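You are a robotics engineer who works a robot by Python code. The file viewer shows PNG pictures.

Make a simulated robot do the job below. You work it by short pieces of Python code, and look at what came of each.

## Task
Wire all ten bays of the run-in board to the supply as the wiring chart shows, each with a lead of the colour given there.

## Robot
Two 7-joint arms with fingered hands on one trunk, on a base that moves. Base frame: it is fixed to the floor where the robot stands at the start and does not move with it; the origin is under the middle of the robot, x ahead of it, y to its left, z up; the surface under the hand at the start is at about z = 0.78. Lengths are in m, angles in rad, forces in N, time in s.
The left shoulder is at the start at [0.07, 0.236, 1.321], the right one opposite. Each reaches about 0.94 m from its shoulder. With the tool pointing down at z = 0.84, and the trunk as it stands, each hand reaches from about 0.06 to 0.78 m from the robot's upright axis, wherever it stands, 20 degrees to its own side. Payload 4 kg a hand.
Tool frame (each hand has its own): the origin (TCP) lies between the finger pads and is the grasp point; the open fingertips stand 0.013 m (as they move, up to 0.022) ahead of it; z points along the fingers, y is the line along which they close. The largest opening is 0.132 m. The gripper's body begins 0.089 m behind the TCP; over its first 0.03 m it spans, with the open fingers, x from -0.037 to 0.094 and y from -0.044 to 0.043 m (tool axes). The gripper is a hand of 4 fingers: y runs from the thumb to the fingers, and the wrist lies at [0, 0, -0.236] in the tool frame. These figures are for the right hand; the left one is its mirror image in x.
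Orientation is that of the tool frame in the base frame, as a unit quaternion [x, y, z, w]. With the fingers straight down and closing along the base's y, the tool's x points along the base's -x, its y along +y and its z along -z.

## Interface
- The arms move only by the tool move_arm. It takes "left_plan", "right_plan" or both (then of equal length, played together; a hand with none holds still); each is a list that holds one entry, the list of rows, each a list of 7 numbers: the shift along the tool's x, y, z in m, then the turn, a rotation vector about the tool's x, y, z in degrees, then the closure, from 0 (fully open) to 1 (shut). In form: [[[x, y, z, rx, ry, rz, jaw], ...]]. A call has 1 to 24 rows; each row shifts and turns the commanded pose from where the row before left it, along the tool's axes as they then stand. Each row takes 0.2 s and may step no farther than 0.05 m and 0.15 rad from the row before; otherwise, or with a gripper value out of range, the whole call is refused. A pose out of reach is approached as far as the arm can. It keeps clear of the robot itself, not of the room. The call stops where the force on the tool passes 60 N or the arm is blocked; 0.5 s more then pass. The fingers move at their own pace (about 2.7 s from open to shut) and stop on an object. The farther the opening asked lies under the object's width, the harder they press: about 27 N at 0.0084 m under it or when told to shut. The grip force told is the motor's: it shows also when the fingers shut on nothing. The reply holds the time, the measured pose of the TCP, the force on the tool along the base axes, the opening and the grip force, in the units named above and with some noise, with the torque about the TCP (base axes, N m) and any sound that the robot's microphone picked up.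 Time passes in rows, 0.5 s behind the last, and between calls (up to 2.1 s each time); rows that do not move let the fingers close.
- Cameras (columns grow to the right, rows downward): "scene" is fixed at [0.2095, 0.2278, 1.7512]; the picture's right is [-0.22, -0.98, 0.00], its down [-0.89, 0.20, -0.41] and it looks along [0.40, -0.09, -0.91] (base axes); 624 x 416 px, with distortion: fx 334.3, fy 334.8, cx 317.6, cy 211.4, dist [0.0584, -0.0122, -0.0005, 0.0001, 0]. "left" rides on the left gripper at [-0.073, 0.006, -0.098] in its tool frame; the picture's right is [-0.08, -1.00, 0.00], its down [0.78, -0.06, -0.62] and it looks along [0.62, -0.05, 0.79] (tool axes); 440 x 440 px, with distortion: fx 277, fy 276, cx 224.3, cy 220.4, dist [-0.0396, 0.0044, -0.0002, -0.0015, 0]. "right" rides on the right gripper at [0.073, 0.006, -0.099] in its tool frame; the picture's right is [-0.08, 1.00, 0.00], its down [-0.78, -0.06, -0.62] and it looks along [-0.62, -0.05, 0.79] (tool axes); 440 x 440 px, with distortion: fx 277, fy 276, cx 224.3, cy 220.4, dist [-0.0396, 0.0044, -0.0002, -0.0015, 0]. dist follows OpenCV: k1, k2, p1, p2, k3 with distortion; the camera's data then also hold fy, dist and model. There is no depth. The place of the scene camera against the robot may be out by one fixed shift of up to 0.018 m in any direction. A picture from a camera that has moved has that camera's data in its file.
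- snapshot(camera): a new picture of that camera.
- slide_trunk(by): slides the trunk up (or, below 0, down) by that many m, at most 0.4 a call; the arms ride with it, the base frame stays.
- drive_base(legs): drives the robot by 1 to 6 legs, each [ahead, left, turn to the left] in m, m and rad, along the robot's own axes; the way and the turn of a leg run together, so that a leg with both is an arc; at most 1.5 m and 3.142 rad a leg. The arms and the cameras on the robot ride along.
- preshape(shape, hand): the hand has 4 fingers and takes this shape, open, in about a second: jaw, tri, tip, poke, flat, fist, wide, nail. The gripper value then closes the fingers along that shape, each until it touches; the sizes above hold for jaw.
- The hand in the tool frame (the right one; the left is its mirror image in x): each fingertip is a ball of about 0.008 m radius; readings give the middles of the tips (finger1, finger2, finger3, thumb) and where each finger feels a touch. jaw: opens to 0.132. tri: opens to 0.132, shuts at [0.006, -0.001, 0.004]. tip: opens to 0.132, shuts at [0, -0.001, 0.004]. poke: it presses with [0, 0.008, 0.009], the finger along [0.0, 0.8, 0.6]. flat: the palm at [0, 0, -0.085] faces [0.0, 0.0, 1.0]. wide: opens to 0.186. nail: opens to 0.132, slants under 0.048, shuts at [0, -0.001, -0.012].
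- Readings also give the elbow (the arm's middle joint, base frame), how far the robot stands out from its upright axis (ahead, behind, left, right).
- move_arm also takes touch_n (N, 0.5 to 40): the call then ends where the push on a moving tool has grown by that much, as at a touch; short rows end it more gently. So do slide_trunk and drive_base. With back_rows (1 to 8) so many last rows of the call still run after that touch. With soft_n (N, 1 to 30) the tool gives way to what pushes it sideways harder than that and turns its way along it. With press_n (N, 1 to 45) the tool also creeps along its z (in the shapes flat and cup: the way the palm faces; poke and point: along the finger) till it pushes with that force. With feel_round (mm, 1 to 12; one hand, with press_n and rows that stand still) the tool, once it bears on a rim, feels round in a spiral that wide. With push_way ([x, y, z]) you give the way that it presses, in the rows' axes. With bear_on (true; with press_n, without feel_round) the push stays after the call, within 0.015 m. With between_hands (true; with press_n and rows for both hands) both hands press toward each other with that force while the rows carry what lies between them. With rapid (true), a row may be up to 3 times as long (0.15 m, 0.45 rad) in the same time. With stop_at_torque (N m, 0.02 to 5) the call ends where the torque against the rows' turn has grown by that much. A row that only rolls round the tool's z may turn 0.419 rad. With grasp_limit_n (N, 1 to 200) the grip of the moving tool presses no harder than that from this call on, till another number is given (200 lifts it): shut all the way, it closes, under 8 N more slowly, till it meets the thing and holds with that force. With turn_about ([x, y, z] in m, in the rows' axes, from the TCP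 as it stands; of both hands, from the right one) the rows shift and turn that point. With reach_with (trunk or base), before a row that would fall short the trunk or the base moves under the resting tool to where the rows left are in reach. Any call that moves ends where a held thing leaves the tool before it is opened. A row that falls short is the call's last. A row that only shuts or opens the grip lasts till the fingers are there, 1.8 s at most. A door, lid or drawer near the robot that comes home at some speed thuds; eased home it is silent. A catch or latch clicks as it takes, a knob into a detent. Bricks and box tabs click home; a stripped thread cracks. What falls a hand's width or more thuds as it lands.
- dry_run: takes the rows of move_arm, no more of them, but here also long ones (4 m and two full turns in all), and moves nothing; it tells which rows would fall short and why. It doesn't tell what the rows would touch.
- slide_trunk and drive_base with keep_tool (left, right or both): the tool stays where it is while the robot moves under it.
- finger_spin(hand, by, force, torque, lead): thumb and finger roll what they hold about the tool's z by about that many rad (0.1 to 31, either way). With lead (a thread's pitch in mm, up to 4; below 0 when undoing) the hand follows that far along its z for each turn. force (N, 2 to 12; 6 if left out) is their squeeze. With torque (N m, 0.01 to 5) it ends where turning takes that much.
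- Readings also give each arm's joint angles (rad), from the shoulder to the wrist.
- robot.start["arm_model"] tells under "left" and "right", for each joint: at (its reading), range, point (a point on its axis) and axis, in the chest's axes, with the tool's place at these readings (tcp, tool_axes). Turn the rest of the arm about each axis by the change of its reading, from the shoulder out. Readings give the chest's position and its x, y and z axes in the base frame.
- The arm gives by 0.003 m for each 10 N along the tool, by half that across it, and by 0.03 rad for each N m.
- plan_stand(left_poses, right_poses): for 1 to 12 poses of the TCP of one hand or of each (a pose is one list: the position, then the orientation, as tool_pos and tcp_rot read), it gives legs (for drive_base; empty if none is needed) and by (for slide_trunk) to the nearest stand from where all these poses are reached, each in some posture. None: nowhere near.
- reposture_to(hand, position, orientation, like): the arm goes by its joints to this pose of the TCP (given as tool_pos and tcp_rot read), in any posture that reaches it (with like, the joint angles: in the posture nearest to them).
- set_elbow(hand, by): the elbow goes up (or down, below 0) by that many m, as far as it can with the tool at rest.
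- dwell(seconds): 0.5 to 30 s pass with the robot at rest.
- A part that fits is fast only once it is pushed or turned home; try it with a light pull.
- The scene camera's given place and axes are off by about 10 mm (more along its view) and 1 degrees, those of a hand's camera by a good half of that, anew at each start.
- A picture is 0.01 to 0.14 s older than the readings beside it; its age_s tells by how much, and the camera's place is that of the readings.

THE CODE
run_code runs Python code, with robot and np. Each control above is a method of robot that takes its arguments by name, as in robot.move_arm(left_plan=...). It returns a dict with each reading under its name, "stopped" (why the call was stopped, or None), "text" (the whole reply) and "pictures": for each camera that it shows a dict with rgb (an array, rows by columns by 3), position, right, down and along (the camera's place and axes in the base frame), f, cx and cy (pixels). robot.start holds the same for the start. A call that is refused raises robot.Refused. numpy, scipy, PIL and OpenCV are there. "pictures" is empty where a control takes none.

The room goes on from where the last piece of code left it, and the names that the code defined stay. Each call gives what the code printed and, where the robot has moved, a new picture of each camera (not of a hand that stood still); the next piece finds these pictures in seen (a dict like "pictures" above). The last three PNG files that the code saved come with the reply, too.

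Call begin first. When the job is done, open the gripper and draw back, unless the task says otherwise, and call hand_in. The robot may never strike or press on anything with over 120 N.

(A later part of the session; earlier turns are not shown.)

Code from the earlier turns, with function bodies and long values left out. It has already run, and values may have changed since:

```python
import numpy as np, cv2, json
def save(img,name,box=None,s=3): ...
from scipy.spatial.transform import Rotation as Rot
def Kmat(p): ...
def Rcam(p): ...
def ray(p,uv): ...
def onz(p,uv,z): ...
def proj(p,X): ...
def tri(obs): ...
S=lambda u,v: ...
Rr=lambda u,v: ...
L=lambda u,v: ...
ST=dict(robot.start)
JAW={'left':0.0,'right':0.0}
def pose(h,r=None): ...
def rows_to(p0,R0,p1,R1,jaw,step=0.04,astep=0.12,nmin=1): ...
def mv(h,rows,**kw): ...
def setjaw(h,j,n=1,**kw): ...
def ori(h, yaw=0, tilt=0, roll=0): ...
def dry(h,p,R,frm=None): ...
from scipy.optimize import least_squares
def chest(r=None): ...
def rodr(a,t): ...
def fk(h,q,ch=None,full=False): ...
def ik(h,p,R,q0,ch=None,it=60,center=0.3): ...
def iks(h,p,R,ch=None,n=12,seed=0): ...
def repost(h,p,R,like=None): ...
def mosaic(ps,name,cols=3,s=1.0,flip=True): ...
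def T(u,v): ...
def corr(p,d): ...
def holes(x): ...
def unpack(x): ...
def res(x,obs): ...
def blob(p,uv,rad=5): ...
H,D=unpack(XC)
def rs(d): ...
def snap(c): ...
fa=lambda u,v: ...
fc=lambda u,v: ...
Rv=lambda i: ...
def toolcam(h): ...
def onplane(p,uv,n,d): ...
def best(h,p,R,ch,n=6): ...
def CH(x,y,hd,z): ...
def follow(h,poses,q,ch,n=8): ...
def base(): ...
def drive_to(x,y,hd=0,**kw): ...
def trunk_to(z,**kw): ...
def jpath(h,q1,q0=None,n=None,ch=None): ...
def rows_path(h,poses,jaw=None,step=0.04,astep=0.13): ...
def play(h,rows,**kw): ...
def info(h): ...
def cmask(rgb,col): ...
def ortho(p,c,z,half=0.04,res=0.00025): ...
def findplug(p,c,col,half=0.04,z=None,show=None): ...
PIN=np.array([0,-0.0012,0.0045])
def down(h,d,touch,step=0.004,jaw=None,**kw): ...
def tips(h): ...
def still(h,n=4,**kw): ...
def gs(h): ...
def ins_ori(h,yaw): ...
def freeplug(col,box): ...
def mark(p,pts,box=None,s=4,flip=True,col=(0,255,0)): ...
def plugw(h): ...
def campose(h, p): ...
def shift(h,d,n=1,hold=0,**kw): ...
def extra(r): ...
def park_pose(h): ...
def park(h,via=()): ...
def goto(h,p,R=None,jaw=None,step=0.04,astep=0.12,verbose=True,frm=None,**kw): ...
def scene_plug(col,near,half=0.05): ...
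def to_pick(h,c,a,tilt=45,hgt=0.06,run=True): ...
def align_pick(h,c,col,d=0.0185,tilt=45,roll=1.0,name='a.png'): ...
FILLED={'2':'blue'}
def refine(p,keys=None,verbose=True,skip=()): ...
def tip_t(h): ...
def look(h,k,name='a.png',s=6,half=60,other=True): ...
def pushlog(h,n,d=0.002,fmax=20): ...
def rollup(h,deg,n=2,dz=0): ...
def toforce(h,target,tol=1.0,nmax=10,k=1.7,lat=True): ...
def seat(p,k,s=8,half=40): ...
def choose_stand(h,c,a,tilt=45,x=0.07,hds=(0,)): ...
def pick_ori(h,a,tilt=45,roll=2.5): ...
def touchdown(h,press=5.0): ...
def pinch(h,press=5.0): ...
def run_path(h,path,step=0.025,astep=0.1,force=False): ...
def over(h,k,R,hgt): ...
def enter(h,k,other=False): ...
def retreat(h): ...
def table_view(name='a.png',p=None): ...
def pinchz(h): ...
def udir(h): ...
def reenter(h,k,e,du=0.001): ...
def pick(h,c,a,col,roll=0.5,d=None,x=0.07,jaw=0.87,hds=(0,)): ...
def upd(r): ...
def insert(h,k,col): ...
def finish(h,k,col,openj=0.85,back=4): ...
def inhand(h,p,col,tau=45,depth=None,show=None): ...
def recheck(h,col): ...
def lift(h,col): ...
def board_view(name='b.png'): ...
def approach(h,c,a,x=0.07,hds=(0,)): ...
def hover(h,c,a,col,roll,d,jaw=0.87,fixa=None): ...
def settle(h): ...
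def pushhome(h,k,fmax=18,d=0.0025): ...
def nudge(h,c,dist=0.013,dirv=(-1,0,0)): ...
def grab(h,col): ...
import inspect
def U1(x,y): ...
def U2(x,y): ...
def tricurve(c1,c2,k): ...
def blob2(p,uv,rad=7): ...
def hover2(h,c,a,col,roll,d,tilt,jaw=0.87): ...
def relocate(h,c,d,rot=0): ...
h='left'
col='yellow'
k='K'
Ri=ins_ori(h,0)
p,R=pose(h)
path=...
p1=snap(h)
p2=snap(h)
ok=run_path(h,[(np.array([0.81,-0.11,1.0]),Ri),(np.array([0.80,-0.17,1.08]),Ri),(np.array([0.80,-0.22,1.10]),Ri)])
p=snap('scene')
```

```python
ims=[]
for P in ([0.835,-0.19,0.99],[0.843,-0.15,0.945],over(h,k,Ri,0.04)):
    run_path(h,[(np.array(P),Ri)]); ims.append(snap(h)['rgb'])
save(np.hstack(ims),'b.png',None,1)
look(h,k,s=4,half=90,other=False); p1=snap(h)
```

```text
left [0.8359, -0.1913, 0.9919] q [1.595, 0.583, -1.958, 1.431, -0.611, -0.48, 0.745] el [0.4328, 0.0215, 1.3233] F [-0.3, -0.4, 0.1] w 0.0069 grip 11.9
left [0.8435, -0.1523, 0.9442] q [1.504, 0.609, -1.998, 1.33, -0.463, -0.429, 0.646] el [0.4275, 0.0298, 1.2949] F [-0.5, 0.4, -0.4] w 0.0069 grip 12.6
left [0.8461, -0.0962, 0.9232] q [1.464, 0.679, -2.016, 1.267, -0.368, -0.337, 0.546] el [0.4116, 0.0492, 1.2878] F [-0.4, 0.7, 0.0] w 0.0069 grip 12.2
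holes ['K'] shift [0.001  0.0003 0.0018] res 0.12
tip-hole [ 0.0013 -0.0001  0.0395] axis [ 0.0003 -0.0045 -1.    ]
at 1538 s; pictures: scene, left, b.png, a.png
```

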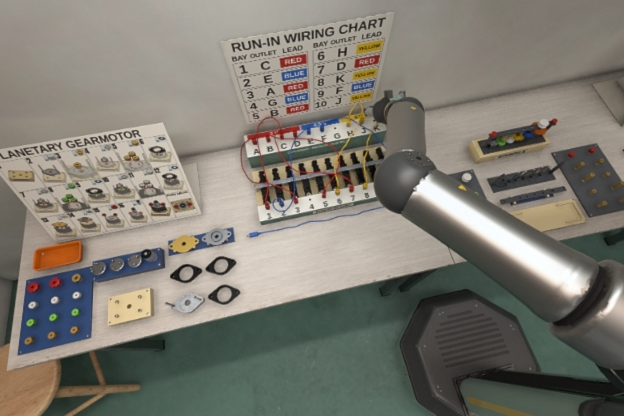

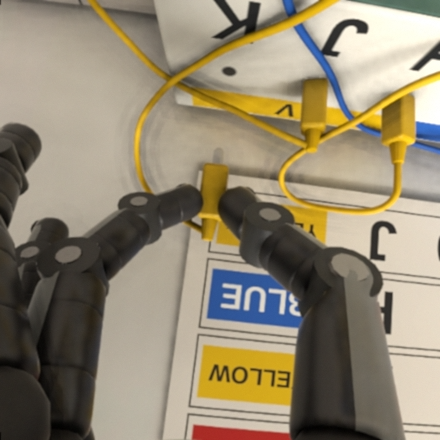

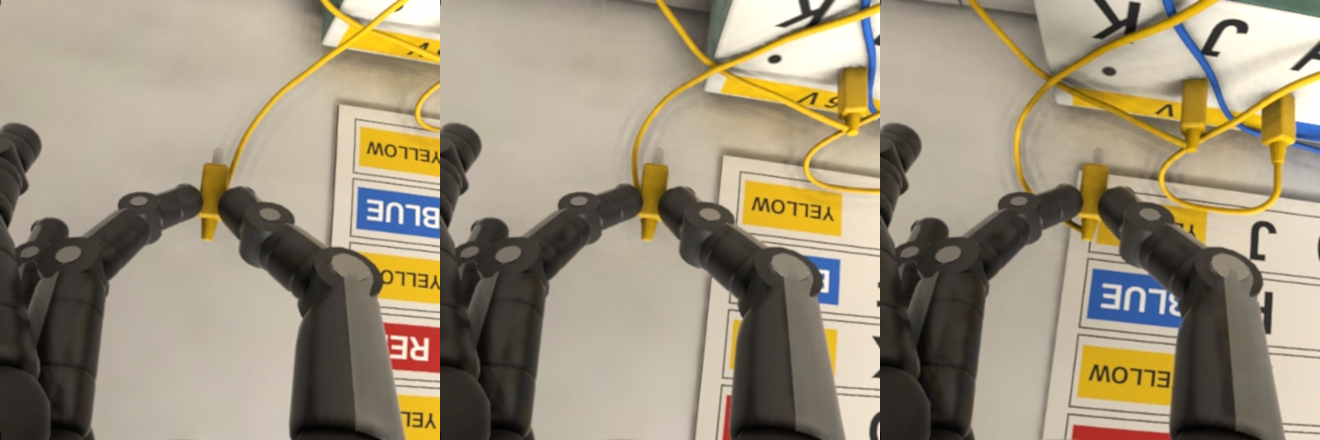

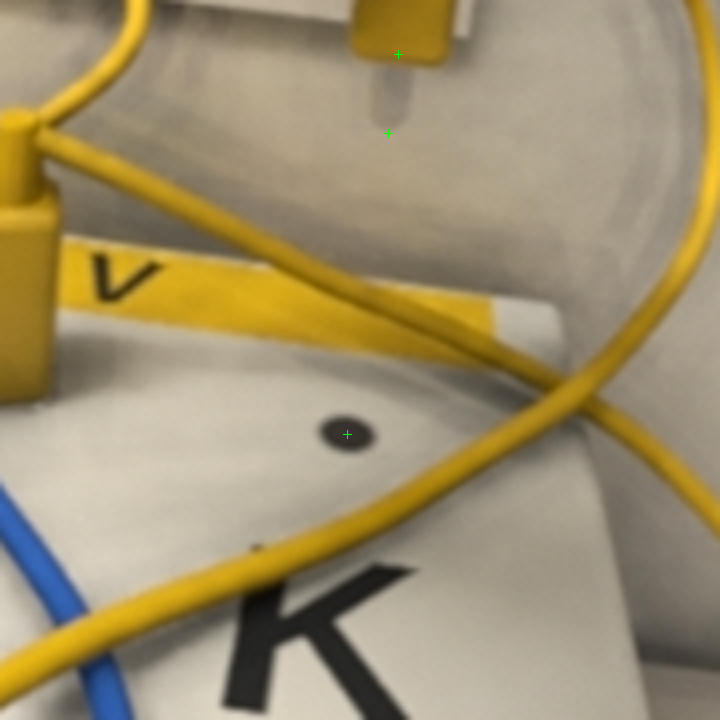

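```python
e,_=look(h,k,None,other=False)
shift(h,-e+[-0.002,0,0.018],4,2); e,_=look(h,k,'a.png',s=4,half=90,other=False)
shift(h,-e+[-0.002,0,0.005],3,2); e,_=look(h,k,'b.png',s=4,half=90,other=False); print(ST[h+'_mean force'])
```

```text
holes ['K'] shift [0.001  0.0002 0.0018] res 0.12
tip-hole [ 0.0013 -0.0001  0.0395] axis [ 0.0003 -0.0045 -1.    ]
holes ['K'] shift [-0.0001  0.0003 -0.0002] res 0.03
tip-hole [-0.0031 -0.0001  0.0169] axis [-0.0033 -0.0059 -1.    ]
holes ['K'] shift [ 0.0002 -0.0002  0.0004] res 0.04
tip-hole [-0.0023  0.0005  0.0067] axis [-0.0021 -0.0053 -1.    ]
[0.18, -0.33, 0.14]
at 1541 s; pictures: scene, left, a.png, b.png
```

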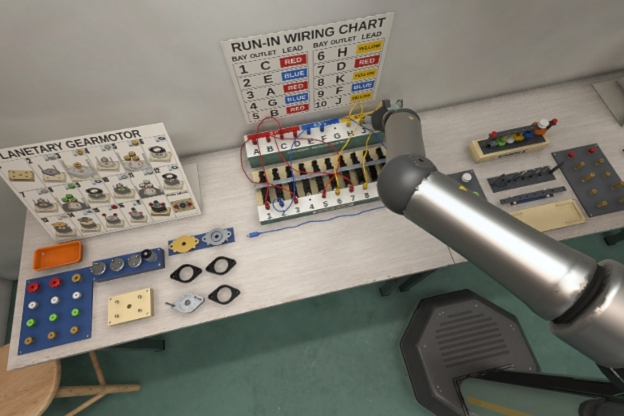

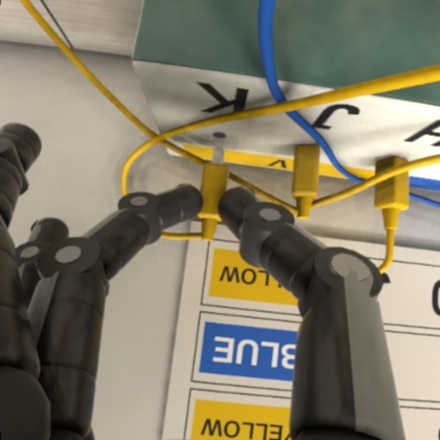

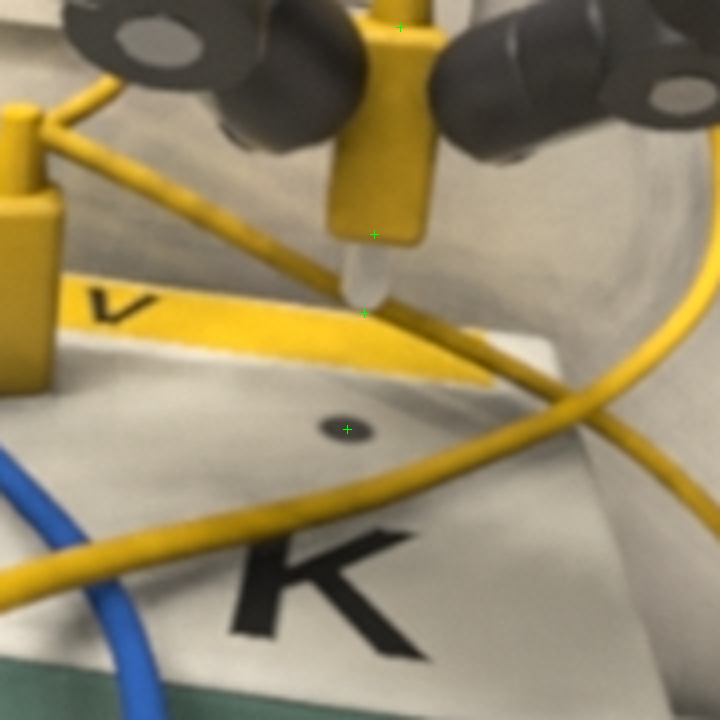

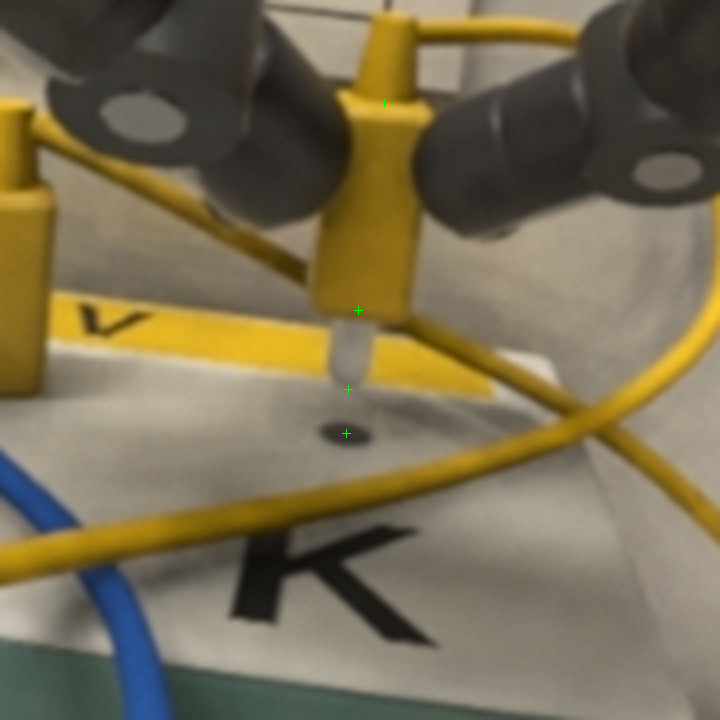

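```python
shift(h,-e+[-0.002,0,0.0028],2,2); e,_=look(h,k,None,other=False)
for i in range(2):
    shift(h,[-e[0]*0.9,-e[1]*0.9,0],1,2); e,_=look(h,k,'b.png',other=False)
    if np.linalg.norm(e[:2])<0.0008: break
r=down(h,0.008,3,step=0.001); print('touch',r['stopped'] is not None,still(h),ST.get(h+'_touch'))
FILLED[k]=col
e,_=look(h,k,'a.png',other=False)
```

```text
holes ['K'] shift [-0.0001  0.0009 -0.0002] res 0.07
tip-hole [-0.0024  0.0005  0.0023] axis [-0.0023 -0.004  -1.    ]
holes ['K'] shift [ 0.0002 -0.0005  0.0005] res 0.04
tip-hole [ 0.     -0.0005  0.0027] axis [-0.0013 -0.0059 -1.    ]
touch True [-0.05  0.3   1.07] [None, [0.0007, 0.0071, 0.0052], None, [-0.0002, -0.0044, 0.0037]]
no holes seen
tip-hole [-0.      0.0002 -0.0003] axis [ 0.0001 -0.0065 -1.    ]
at 1545 s; pictures: scene, left, b.png, a.png
```

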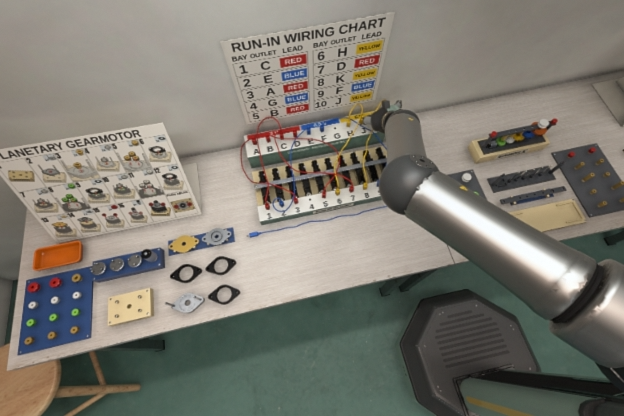

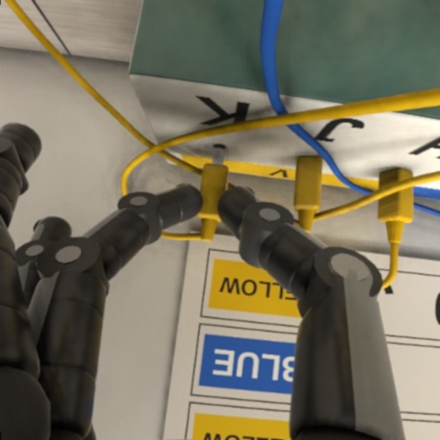

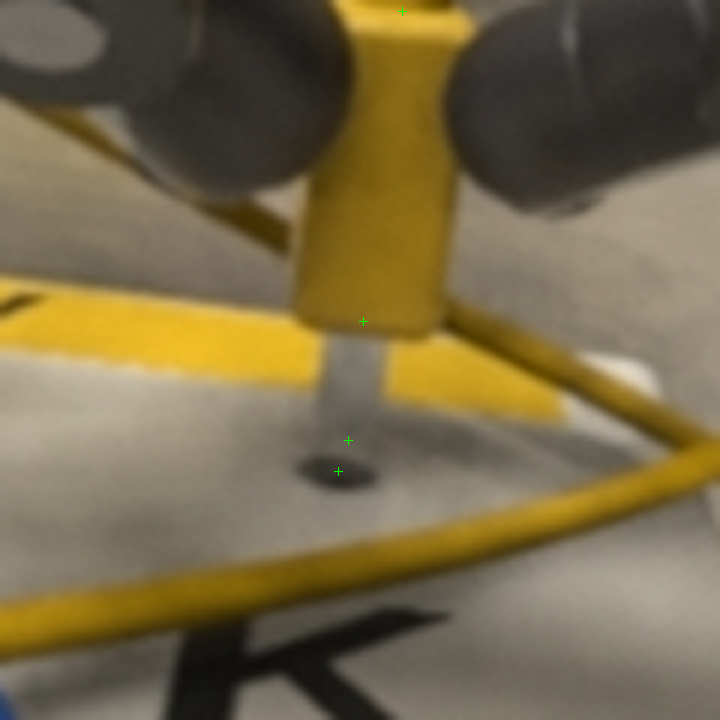

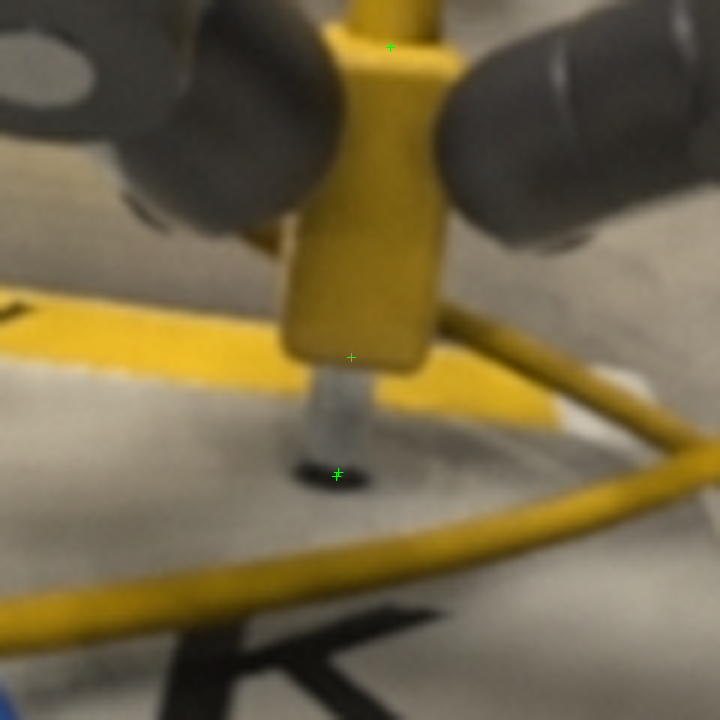

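```python
shift(h,[-0.0015,0.0005,0.0012],1,2)
r=down(h,0.006,3,step=0.001); print('touch',r['stopped'] is not None,still(h))
e,_=look(h,k,'a.png',other=False)
```

```text
touch True [-0.48 -0.65  0.44]
no holes seen
tip-hole [-0.001   0.0007 -0.0028] axis [-0.0024 -0.0069 -1.    ]
at 1549 s; pictures: scene, a.png
```

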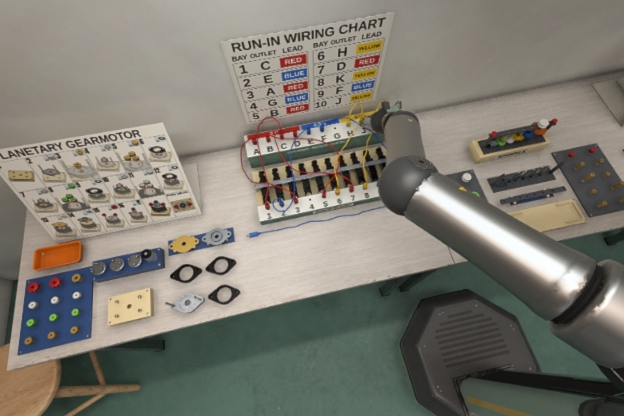

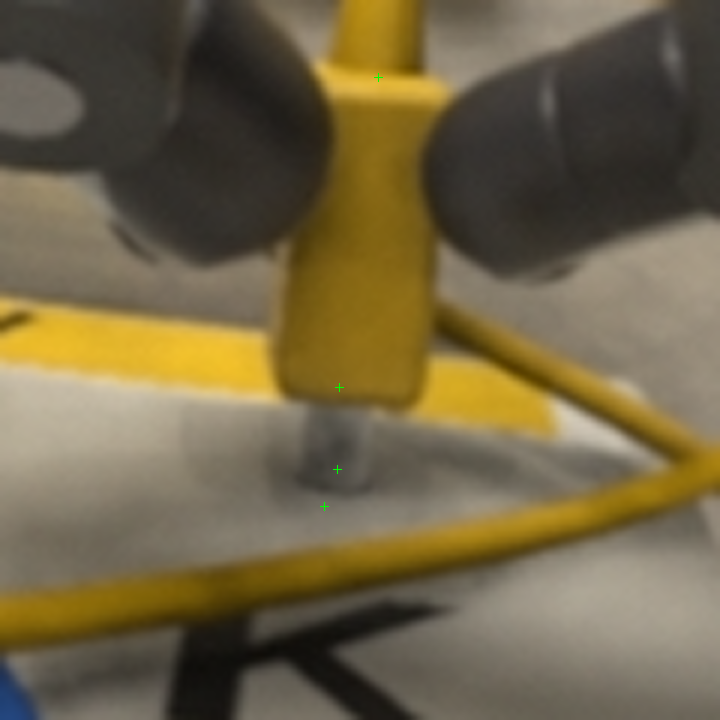

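```python
e=pushhome(h,k)
if e[2]<-0.0095: print(finish(h,k,col))
```

```text
stopped in row 4 (left hand): the held thing left the tool; the commanded pose is now the measured one []
1.7:2/1
no holes seen
tip-hole [-0.0024  0.0018 -0.0045] axis [-0.0012 -0.0045 -1.    ]
at 1550 s; pictures: scene, left, b.png
```

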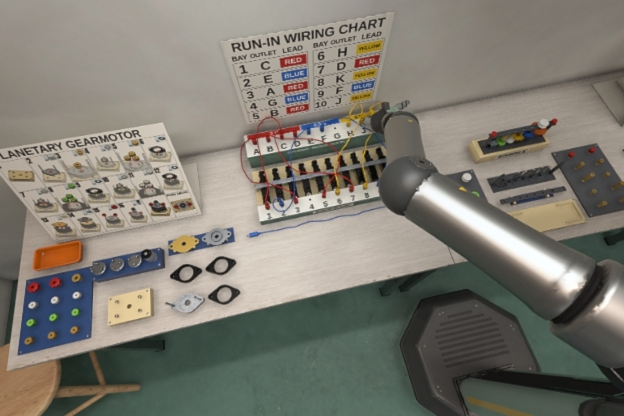

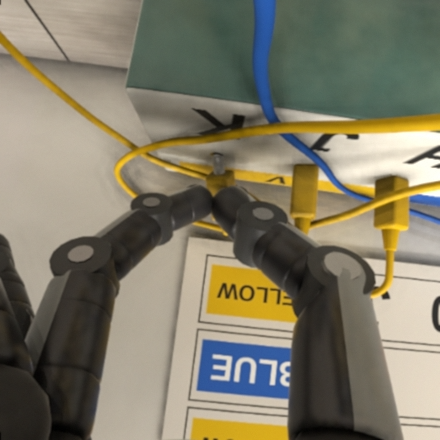

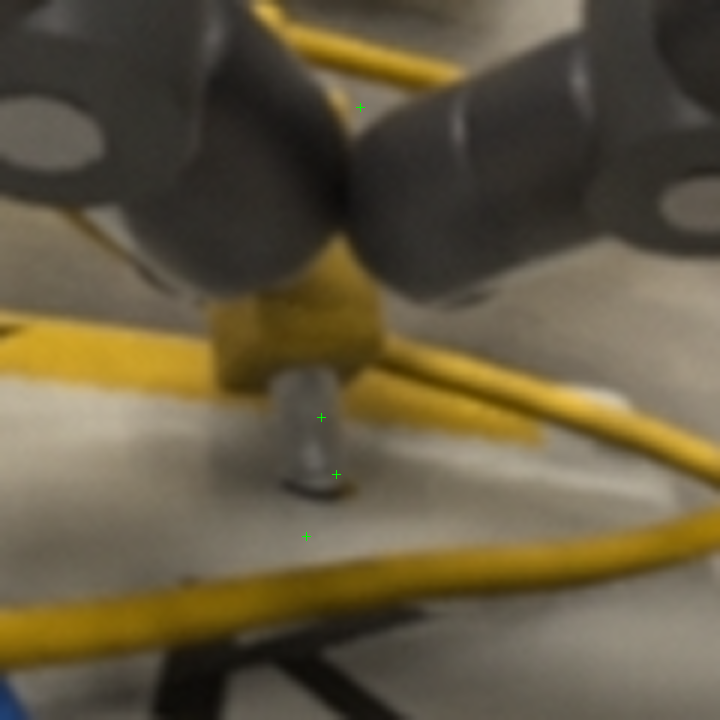

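```python
FILLED.pop('K',None)
upd(robot.dwell(seconds=1.0)); gs(h)
p1=snap(h); save(p1['rgb'][110:270,140:300][::-1,::-1].copy(),'a.png',None,5)
p=snap('scene'); save(p['rgb'][85:165,335:415],'b.png',None,10)
```

```text
1551.3 [-0.0229  0.0859 -0.0001  0.0007  0.0044  0.0052  0.0231  0.0894 -0.001  -0.0001 -0.006   0.0031] 26.5 0.0 None
at 1551 s; pictures: scene, a.png, b.png
```

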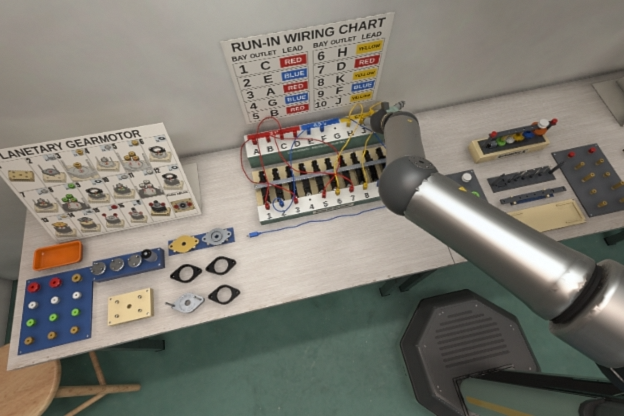

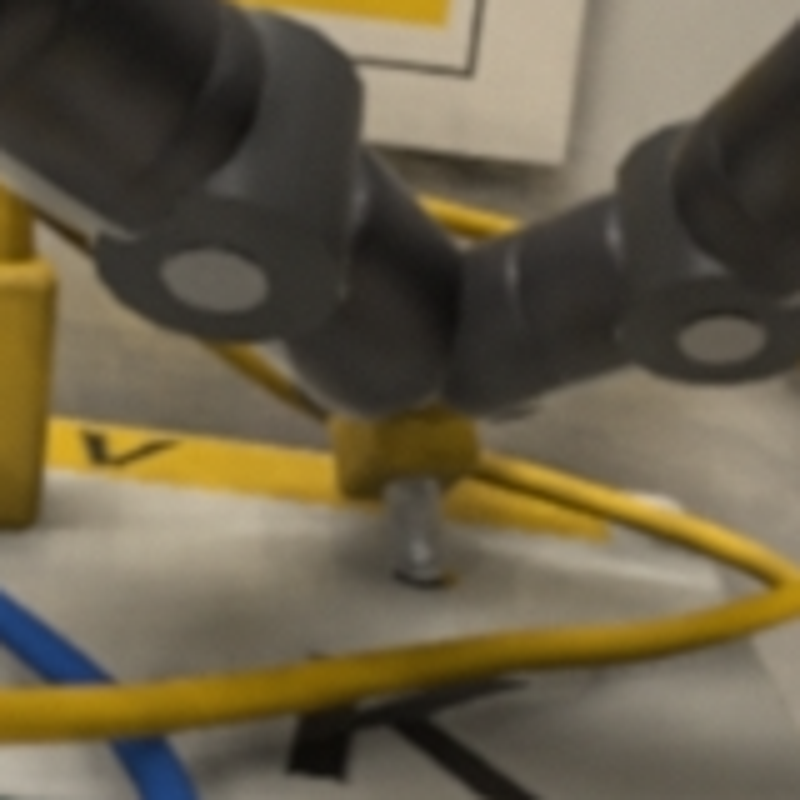

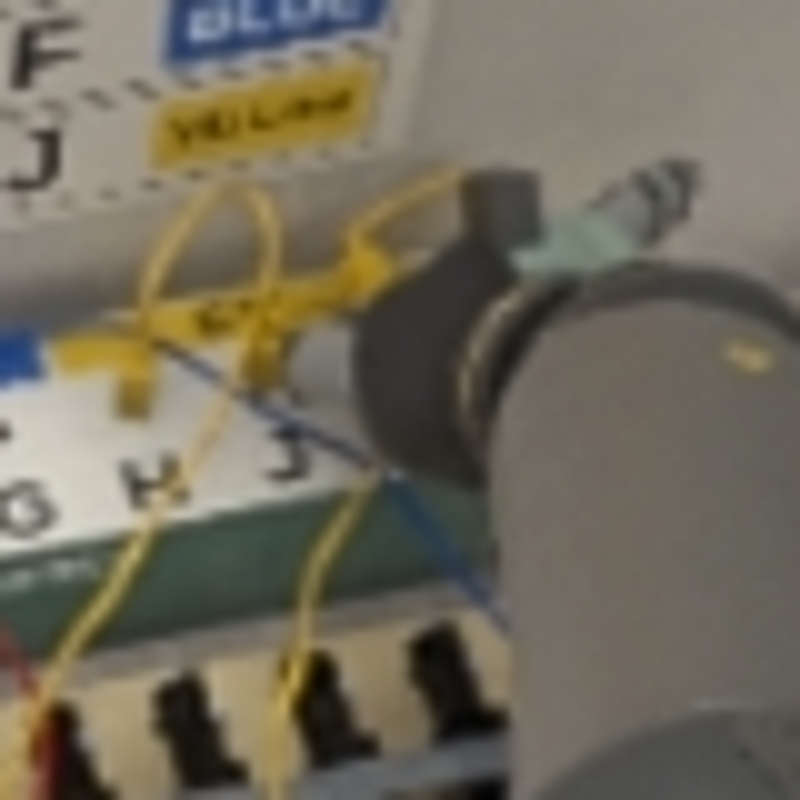

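```python
shift(h,[-0.012,0,0.003],4,1); setjaw(h,0.82,3)
p1=snap(h)
shift(h,[-0.012,0.0,0.02],5,2); p2=snap(h)
save(np.hstack([p['rgb'][y0:y0+160,140:300][::-1,::-1] for p,y0 in ((p1,100),(p2,80))]).copy(),'a.png',None,4)
```

```text
at 1555 s; pictures: scene, left, a.png
```

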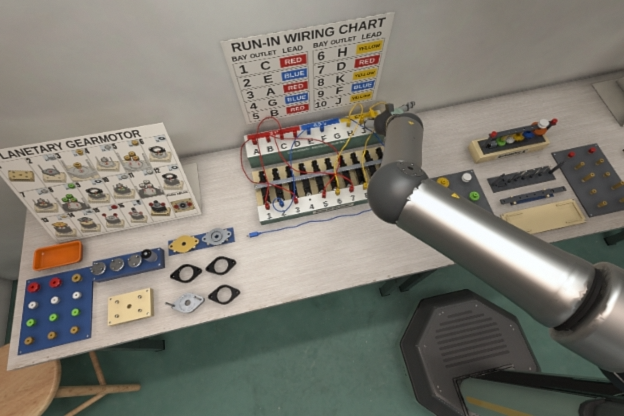

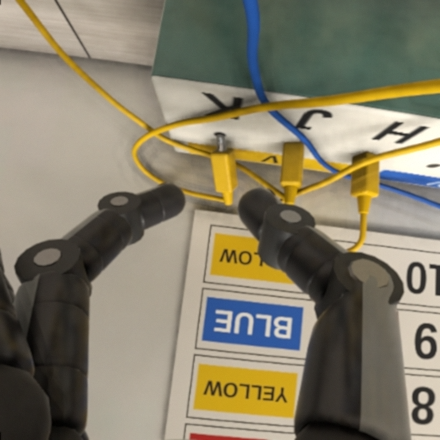

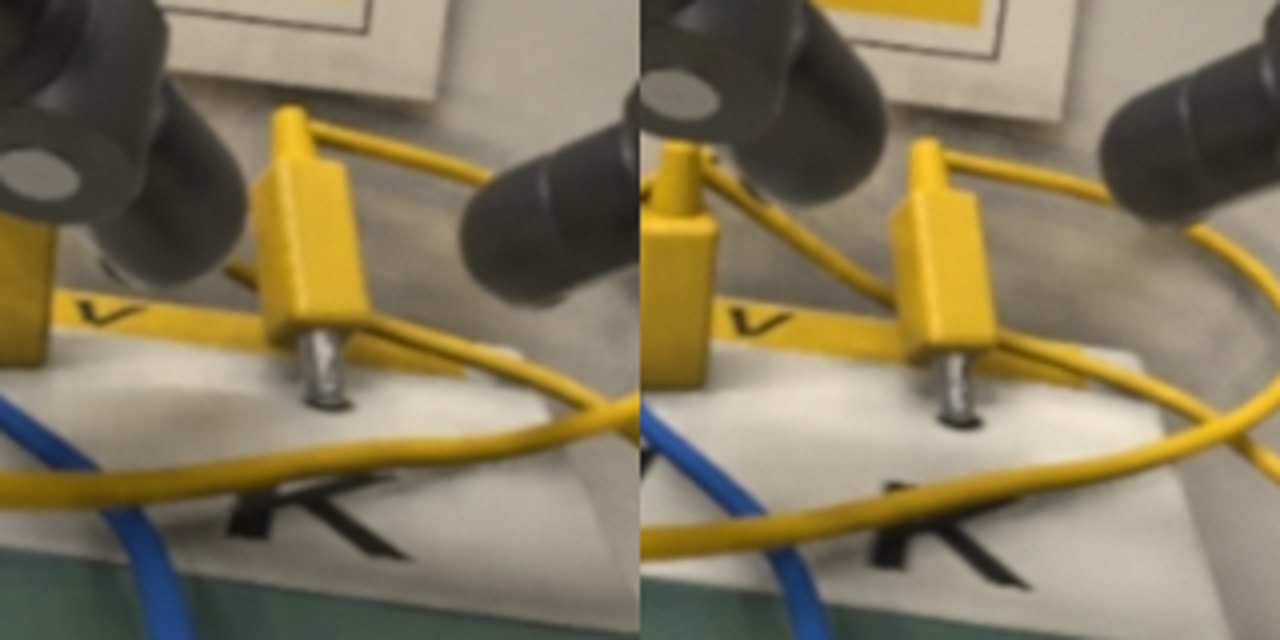

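```python
def UF(X,Y,y0,x0=140,s=4,n=160): return np.array([x0+n-1-((X+.5)/s-.5),y0+n-1-((Y+.5)/s-.5)])
o1=dict(boot=(289,108),BL=(293,320),BR=(367,316),TL=(272,165),TR=(345,160),RB=(268,345),RT=(252,185),hole=(328,402))
o2=dict(boot=(287,142),BL=(287,345),BR=(358,343),TL=(270,195),TR=(336,192),RB=(268,365),RT=(250,215),hole=(320,421))
w=0.0052
M=dict(boot=(0,0,0.045),BL=(-w,w,0.0103),BR=(-w,-w,0.0103),TL=(-w,w,0.0347),TR=(-w,-w,0.0347),RB=(w,w,0.0103),RT=(w,w,0.0347))
def fres(x):
    R=Rot.from_rotvec(x[3:6]); t=H['K']+x[:3]; out=[x[:3]/np.array([0.001,0.001,0.001])+[0,0,0.7]]
    for p,o,y0,d in ((p1,o1,100,x[6:12]),(p2,o2,80,x[12:18])):
        q=corr(p,d); out+=[d[:3]/0.004,d[3:]/0.0012]
        for n,uv in o.items():
            X=H['K'] if n=='hole' else t+R.apply(M[n]); out.append((proj(q,X)[0]-UF(*uv,y0))/0.8)
    return np.concatenate(out)
s=least_squares(fres,np.r_[0,0,0,0,0.6,0.3,np.zeros(12)],x_scale=0.01); Rp=Rot.from_rotvec(s.x[3:6]); tp=H['K']+s.x[:3]
print(s.x[:3],np.abs(s.fun).max(),'up axis',Rp.apply([0,0,1]),'side normal',Rp.apply([0,1,0]),'centre',tp+Rp.apply([0,0,0.0225]),'boot',tp+Rp.apply([0,0,0.045]))
print(np.degrees(np.arccos(Rp.apply([0,0,1])[2])))
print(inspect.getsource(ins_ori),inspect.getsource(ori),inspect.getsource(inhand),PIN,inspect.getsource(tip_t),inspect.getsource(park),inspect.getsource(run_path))
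```

```text
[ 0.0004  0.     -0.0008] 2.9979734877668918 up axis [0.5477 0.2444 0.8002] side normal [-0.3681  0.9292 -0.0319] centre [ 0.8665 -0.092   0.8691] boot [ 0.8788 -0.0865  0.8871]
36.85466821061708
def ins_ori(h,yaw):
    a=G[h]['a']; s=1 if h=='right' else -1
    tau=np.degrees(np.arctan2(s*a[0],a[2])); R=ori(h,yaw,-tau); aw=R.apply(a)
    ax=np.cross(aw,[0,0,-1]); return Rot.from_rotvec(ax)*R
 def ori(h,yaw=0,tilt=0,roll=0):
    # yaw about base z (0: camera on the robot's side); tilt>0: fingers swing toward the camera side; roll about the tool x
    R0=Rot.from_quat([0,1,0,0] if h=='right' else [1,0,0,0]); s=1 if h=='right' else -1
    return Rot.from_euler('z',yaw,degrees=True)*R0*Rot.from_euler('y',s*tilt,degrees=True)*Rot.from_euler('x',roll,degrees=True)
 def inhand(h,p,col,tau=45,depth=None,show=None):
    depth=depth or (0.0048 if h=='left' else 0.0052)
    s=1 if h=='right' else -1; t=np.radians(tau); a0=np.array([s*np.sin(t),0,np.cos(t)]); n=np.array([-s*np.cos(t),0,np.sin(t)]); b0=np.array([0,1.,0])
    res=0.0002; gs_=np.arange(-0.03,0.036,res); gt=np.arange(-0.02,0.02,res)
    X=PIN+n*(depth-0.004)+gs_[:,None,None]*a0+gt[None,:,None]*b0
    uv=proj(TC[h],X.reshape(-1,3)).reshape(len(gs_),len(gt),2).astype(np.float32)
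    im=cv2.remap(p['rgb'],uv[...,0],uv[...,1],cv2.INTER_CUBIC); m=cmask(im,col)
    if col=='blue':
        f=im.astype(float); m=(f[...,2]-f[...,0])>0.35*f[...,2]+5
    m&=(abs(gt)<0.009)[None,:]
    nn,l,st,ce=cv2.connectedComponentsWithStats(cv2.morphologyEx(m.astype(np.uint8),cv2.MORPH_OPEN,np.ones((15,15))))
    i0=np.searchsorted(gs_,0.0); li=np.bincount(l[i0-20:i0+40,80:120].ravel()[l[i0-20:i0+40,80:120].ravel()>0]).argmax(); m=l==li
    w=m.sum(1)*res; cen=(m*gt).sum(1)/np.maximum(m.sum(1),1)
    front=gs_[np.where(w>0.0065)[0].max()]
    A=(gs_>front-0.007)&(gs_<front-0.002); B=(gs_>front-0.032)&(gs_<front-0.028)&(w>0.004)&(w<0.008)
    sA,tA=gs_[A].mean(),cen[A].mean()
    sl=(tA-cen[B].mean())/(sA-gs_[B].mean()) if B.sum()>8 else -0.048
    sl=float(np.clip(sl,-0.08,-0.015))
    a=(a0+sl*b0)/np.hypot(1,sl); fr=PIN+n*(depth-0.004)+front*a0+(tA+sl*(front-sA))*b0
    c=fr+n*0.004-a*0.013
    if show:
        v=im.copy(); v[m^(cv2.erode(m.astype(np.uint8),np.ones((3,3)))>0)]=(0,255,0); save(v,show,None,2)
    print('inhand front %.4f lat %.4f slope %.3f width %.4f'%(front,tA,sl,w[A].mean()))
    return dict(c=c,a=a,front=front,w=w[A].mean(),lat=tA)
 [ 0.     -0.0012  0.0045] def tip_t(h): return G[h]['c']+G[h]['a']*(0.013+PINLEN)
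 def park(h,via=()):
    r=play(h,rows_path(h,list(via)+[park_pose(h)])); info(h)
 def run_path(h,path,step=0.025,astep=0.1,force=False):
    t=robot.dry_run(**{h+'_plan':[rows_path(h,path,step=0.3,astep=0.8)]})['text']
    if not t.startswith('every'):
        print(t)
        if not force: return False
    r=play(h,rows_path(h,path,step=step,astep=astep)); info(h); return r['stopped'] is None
at 1555 s; pictures: none, as the robot has not moved
```

```python
q1=corr(p1,s.x[6:12]); q2=corr(p2,s.x[12:18])
print(q1['position'],q2['position'])
A=np.hstack([p['rgb'][y0:y0+160,100:340][::-1,::-1] for p,y0 in ((p1,100),(p2,80))]).copy()
save(np.vstack([p['rgb'][y0:y0+130,100:340][::-1,::-1] for p,y0 in ((p1,110),(p2,90))]).copy(),'a.png',None,5)
```

```text
[ 0.7134 -0.0948  0.9034] [ 0.7005 -0.0941  0.9231]
at 1555 s; pictures: a.png
```

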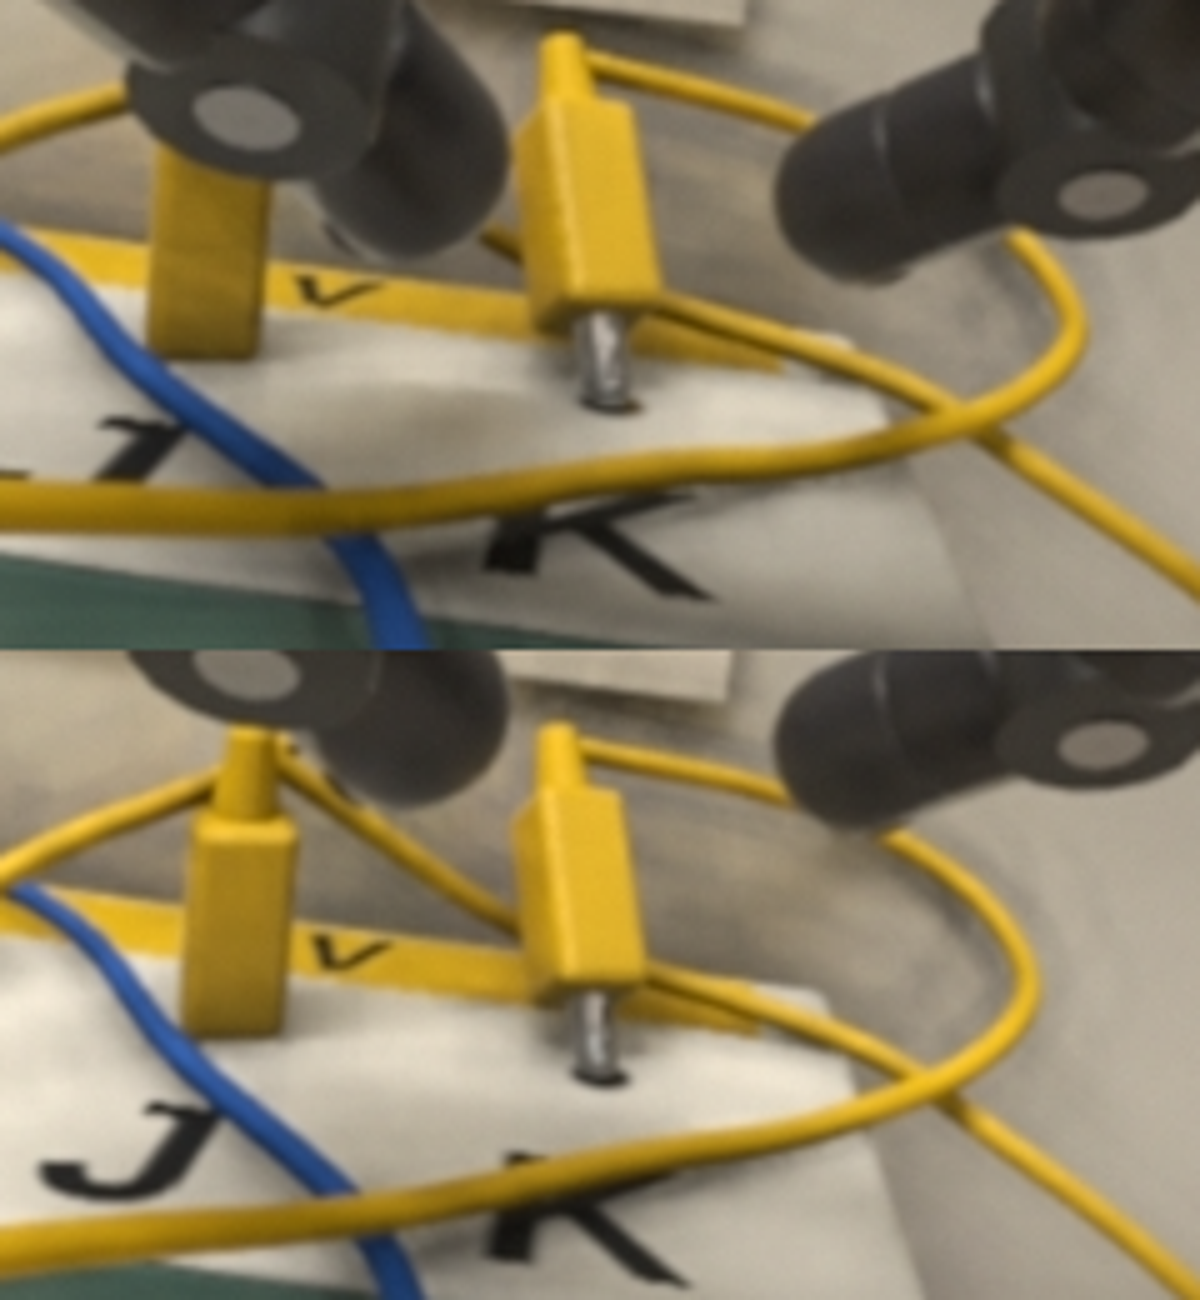

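```python
def V1(X,Y): return np.array([100+239-((X+.5)/5-.5),110+129-((Y+.5)/5-.5)])
def V2(X,Y): return np.array([100+239-((X+.5)/5-.5),90+129-((Y-650+.5)/5-.5)])
print('J cord'); tricurve([V1(*v) for v in [(495,236),(515,249),(680,306),(780,341),(900,387),(1050,485)]],[V2(*v) for v in [(285,765),(400,845),(510,920),(650,972),(760,1005),(880,1060),(1000,1135),(1150,1260)]],'K')
print('own'); tricurve([V1(*v) for v in [(600,64),(700,90),(790,120),(1020,240),(1060,285),(1030,385),(900,437),(700,466),(500,497),(300,514)]],[V2(*v) for v in [(580,748),(700,770),(790,793),(890,838),(970,890),(1020,955),(1025,1005),(980,1058),(900,1100),(750,1140),(600,1170),(400,1212),(200,1238)]],'K')
```

```text
J cord
[21.6 16.  10.9] 0.26
[20.9 13.2  9.9] 0.07
[17.  -6.9  6.7] 0.2
[ 22.9 -19.8   2.3] 0.09
[ 11.5 -32.5   2.2] 0.21
[ 17.4 -53.   -9.2] 0.31
own
[-111.9    3.3   48.3] 0.14
[37.4 -7.2 29.8] 0.51
[-106.    -1.4   46.8] 0.01
[-83.8 -14.2  40.1] 0.03
[-63.7 -22.9  33.7] 0.18
[ 516.7 -211.6 -151.9] 0.01
[ -5.4 -29.3   2.5] 0.1
[-231.4   11.3   88.4] 0.07
[-34.8   8.5   3.6] 0.03
[-48.1  21.7   6.3] 0.53
at 1555 s; pictures: none, as the robot has not moved
```

```python
UPK=Rp.apply([0,0,1]); TPK=tp.copy(); RPK=Rp
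r=mv('left',[[0,0,-0.01,0,0,0,JAW['left']]]*3+[[0,0,0,0,0,0,JAW['left']]],touch_n=5); print(r['stopped'])
retreat('left'); drive_to(0.07,0.23)
h='right'; setjaw(h,0.85,2)
def rolled(R,deg):
    yv=R.apply([0,1,0]); ax=np.cross(yv,[0,0,1]); ax/=np.linalg.norm(ax); return Rot.from_rotvec(ax*np.radians(deg))*R
Rg=rolled(ori(h,27,-45),4); Pg=TPK+UPK*0.0255; zt=Rg.apply([0,0,1]); print(Pg,zt,Rg.apply([0,1,0]))
for nm,t in dict(low=(0.023,0.079,0.004),high=(-0.023,0.079,0.004),lowo=(0.023,0.095,-0.006),higho=(-0.023,0.095,-0.006)).items(): print(nm,Pg+Rg.apply(np.array(t)-PIN))
ok=run_path(h,[(np.array([0.65,-0.12,1.08]),Rg),(Pg-Rg.apply(PIN)-zt*0.14,Rg),(Pg-Rg.apply(PIN)-zt*0.04,Rg)]); print(ok)
still(h,2); p3=snap(h)
pts=[TPK+RPK.apply(M[n]) for n in M]+[H['K']]
save(mark(p3,pts,None,5),'a.png',None,1)
```

```text
None
left [0.5241, -0.0215, 1.0815] q [1.955, 1.536, -1.878, 2.449, -1.222, -0.412, 0.848] el [0.169, 0.2017, 1.3386] F [0.3, -0.2, 0.4] w 0.0235 grip 0.1
base [0.0778, 0.226, -0.005] None
[ 0.8681 -0.0913  0.8715] [ 0.6076  0.365  -0.7054] [-0.4529  0.8888  0.0698]
low [ 0.8165 -0.0266  0.8613]
high [ 0.8465 -0.0138  0.8937]
lowo [ 0.8032 -0.016   0.8694]
higho [ 0.8332 -0.0032  0.9019]
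right [0.8395, -0.1041, 0.9051] q [0.789, 0.663, -0.606, 0.977, -0.866, -0.175, -0.749] el [0.3631, -0.2131, 1.1452] F [-0.7, 0.7, 0.4] w 0.02 grip 0.1
True
at 1569 s; pictures: scene, right, left, a.png
```

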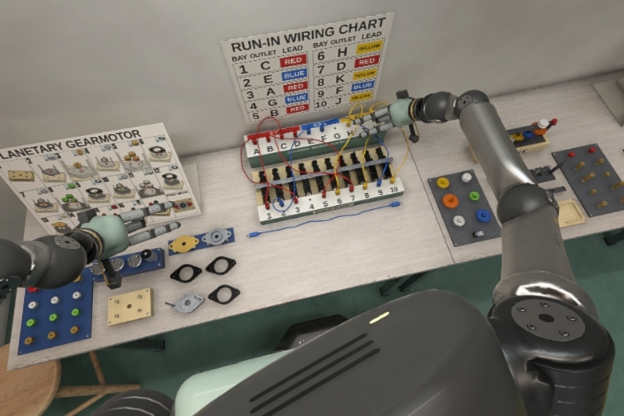

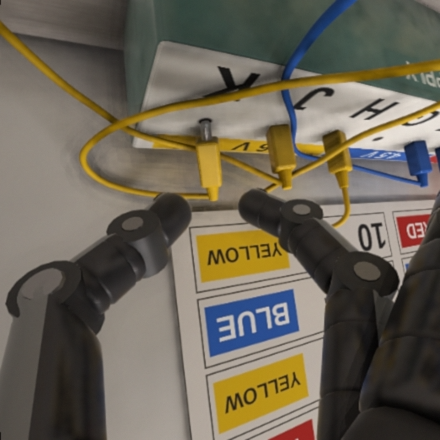

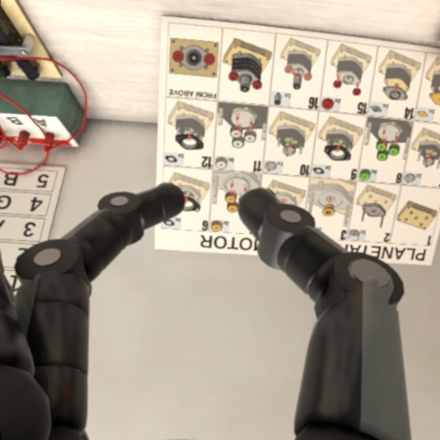

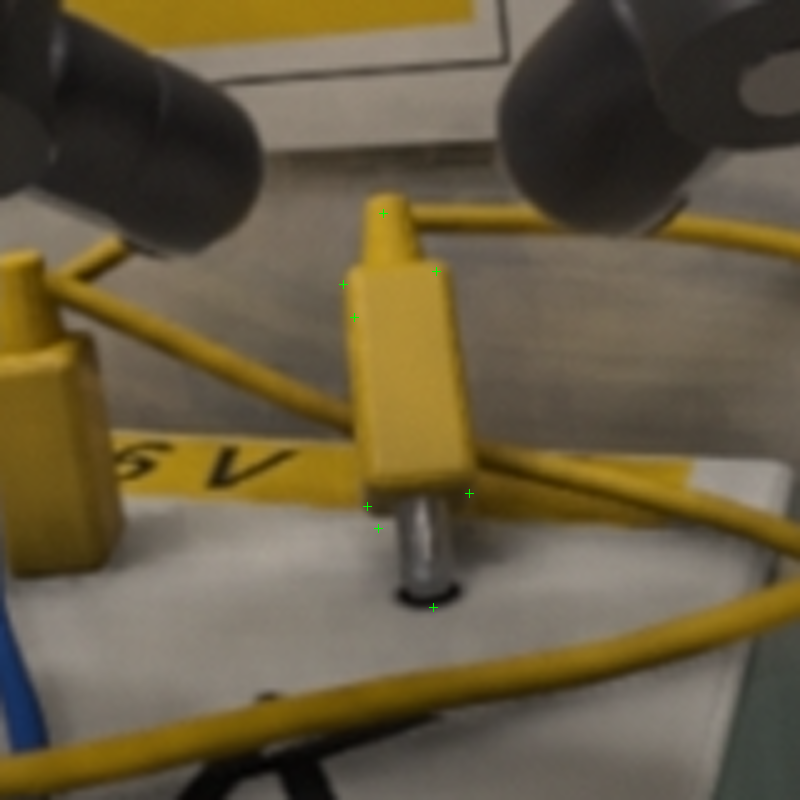

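```python
cc=proj(p3,np.mean(pts,0))[0]; x0,y0=int(np.clip(cc[0]-80,0,280)),int(np.clip(cc[1]-80,0,280))
o3=dict(boot=(386,197),TL=(358,268),TR=(446,265),BL=(370,484),BR=(473,478),RB=(367,510),hole=(428,595))
def fres3(x):
    R=Rot.from_rotvec(x[3:6]); t=H['K']+x[:3]; out=[fres(x[:18])]; d=x[18:]; q=corr(p3,d); out+=[d[:3]/0.002,d[3:]/0.0012]
    for n,uv in o3.items():
        X=H['K'] if n=='hole' else t+R.apply(M[n]); out.append((proj(q,X)[0]-UF(*uv,y0,x0,5))/0.6)
    return np.concatenate(out)
s3=least_squares(fres3,np.r_[s.x,np.zeros(6)],x_scale=0.01); RPK=Rot.from_rotvec(s3.x[3:6]); TPK=H['K']+s3.x[:3]; UPK=RPK.apply([0,0,1])
print(s3.x[:3],np.abs(s3.fun[-14:]).max(),UPK,RPK.apply([0,1,0]),s3.x[18:])
q3=corr(p3,s3.x[18:]); pc,Rc=campose(h,q3); Pg=TPK+UPK*0.0255
d=Pg-(pc+Rc.apply(PIN)); print(d)
shift(h,d+[0,0,0]-zt*0.012,5,2); p4=snap(h)
q4=corr(p4,s3.x[18:]); pc,Rc=campose(h,q4); print('to go',Pg-(pc+Rc.apply(PIN)),ST[h+'_mean force'])
pts=[TPK+RPK.apply(M[n]) for n in M]+[H['K'],Pg]
save(mark(q4,pts,None,5),'a.png',None,1)
```

```text
[ 0.001   0.0003 -0.0008] 2.5203043833726233 [0.5639 0.2307 0.7929] [-0.4189  0.9074  0.034 ] [ 0.0007  0.     -0.001  -0.0002 -0.0012 -0.0004]
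[ 0.027   0.0123 -0.0285]
to go [ 0.0072  0.0069 -0.0086] [0.07, 0.05, -0.26]
at 1572 s; pictures: scene, right, a.png
```

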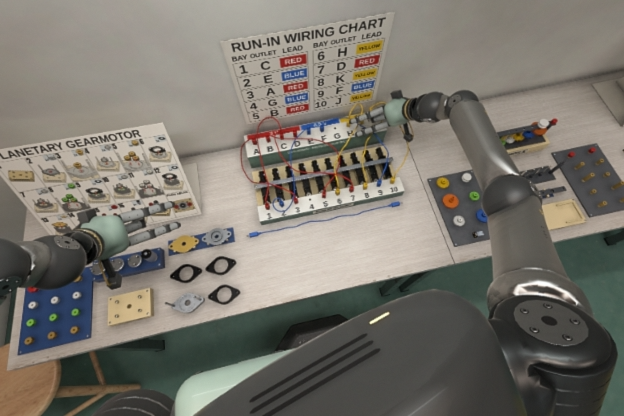

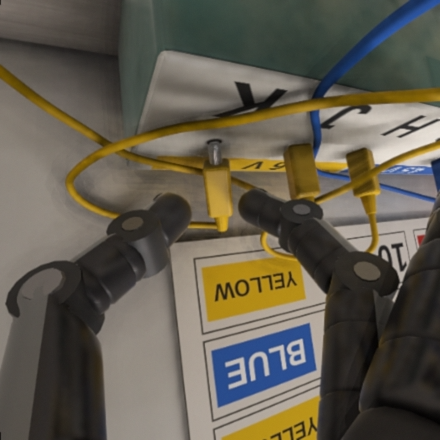

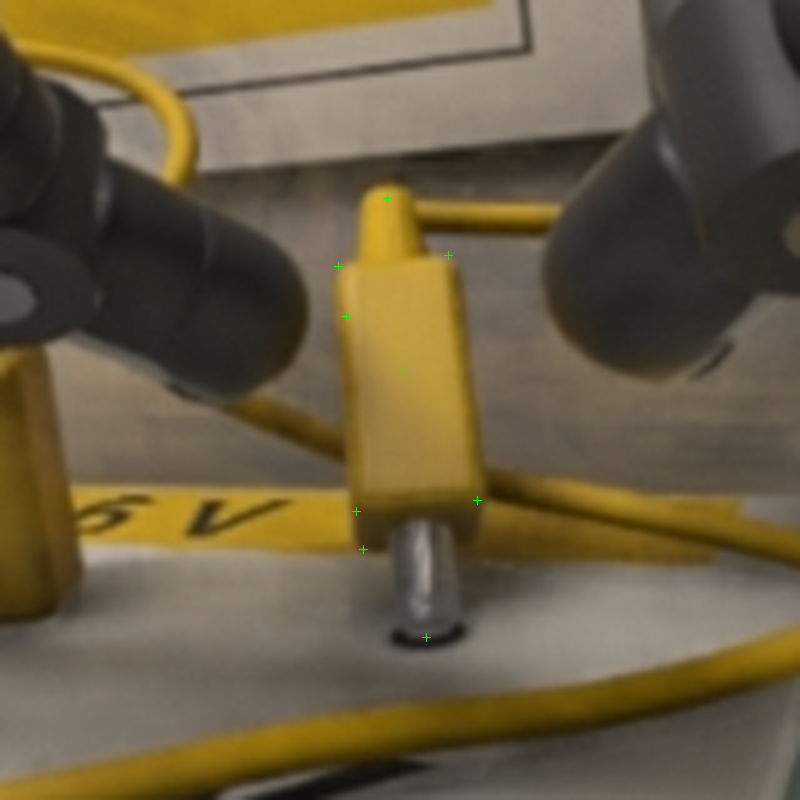

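```python
d=Pg-(pc+Rc.apply(PIN))
r=shift(h,d,5,2,touch_n=3); print(r['stopped']); p4=snap(h)
q4=corr(p4,s3.x[18:]); pc,Rc=campose(h,q4); print('to go',Pg-(pc+Rc.apply(PIN)),ST[h+'_mean force'],ST.get(h+'_touch'))
save(mark(q4,pts,None,5),'a.png',None,1)
```

```text
None
to go [ 0.0004 -0.0009 -0.0006] [0.16, -0.76, 0.92] [None, [-0.0001, 0.0367, -0.0007], None, None]
at 1573 s; pictures: scene, right, a.png
```

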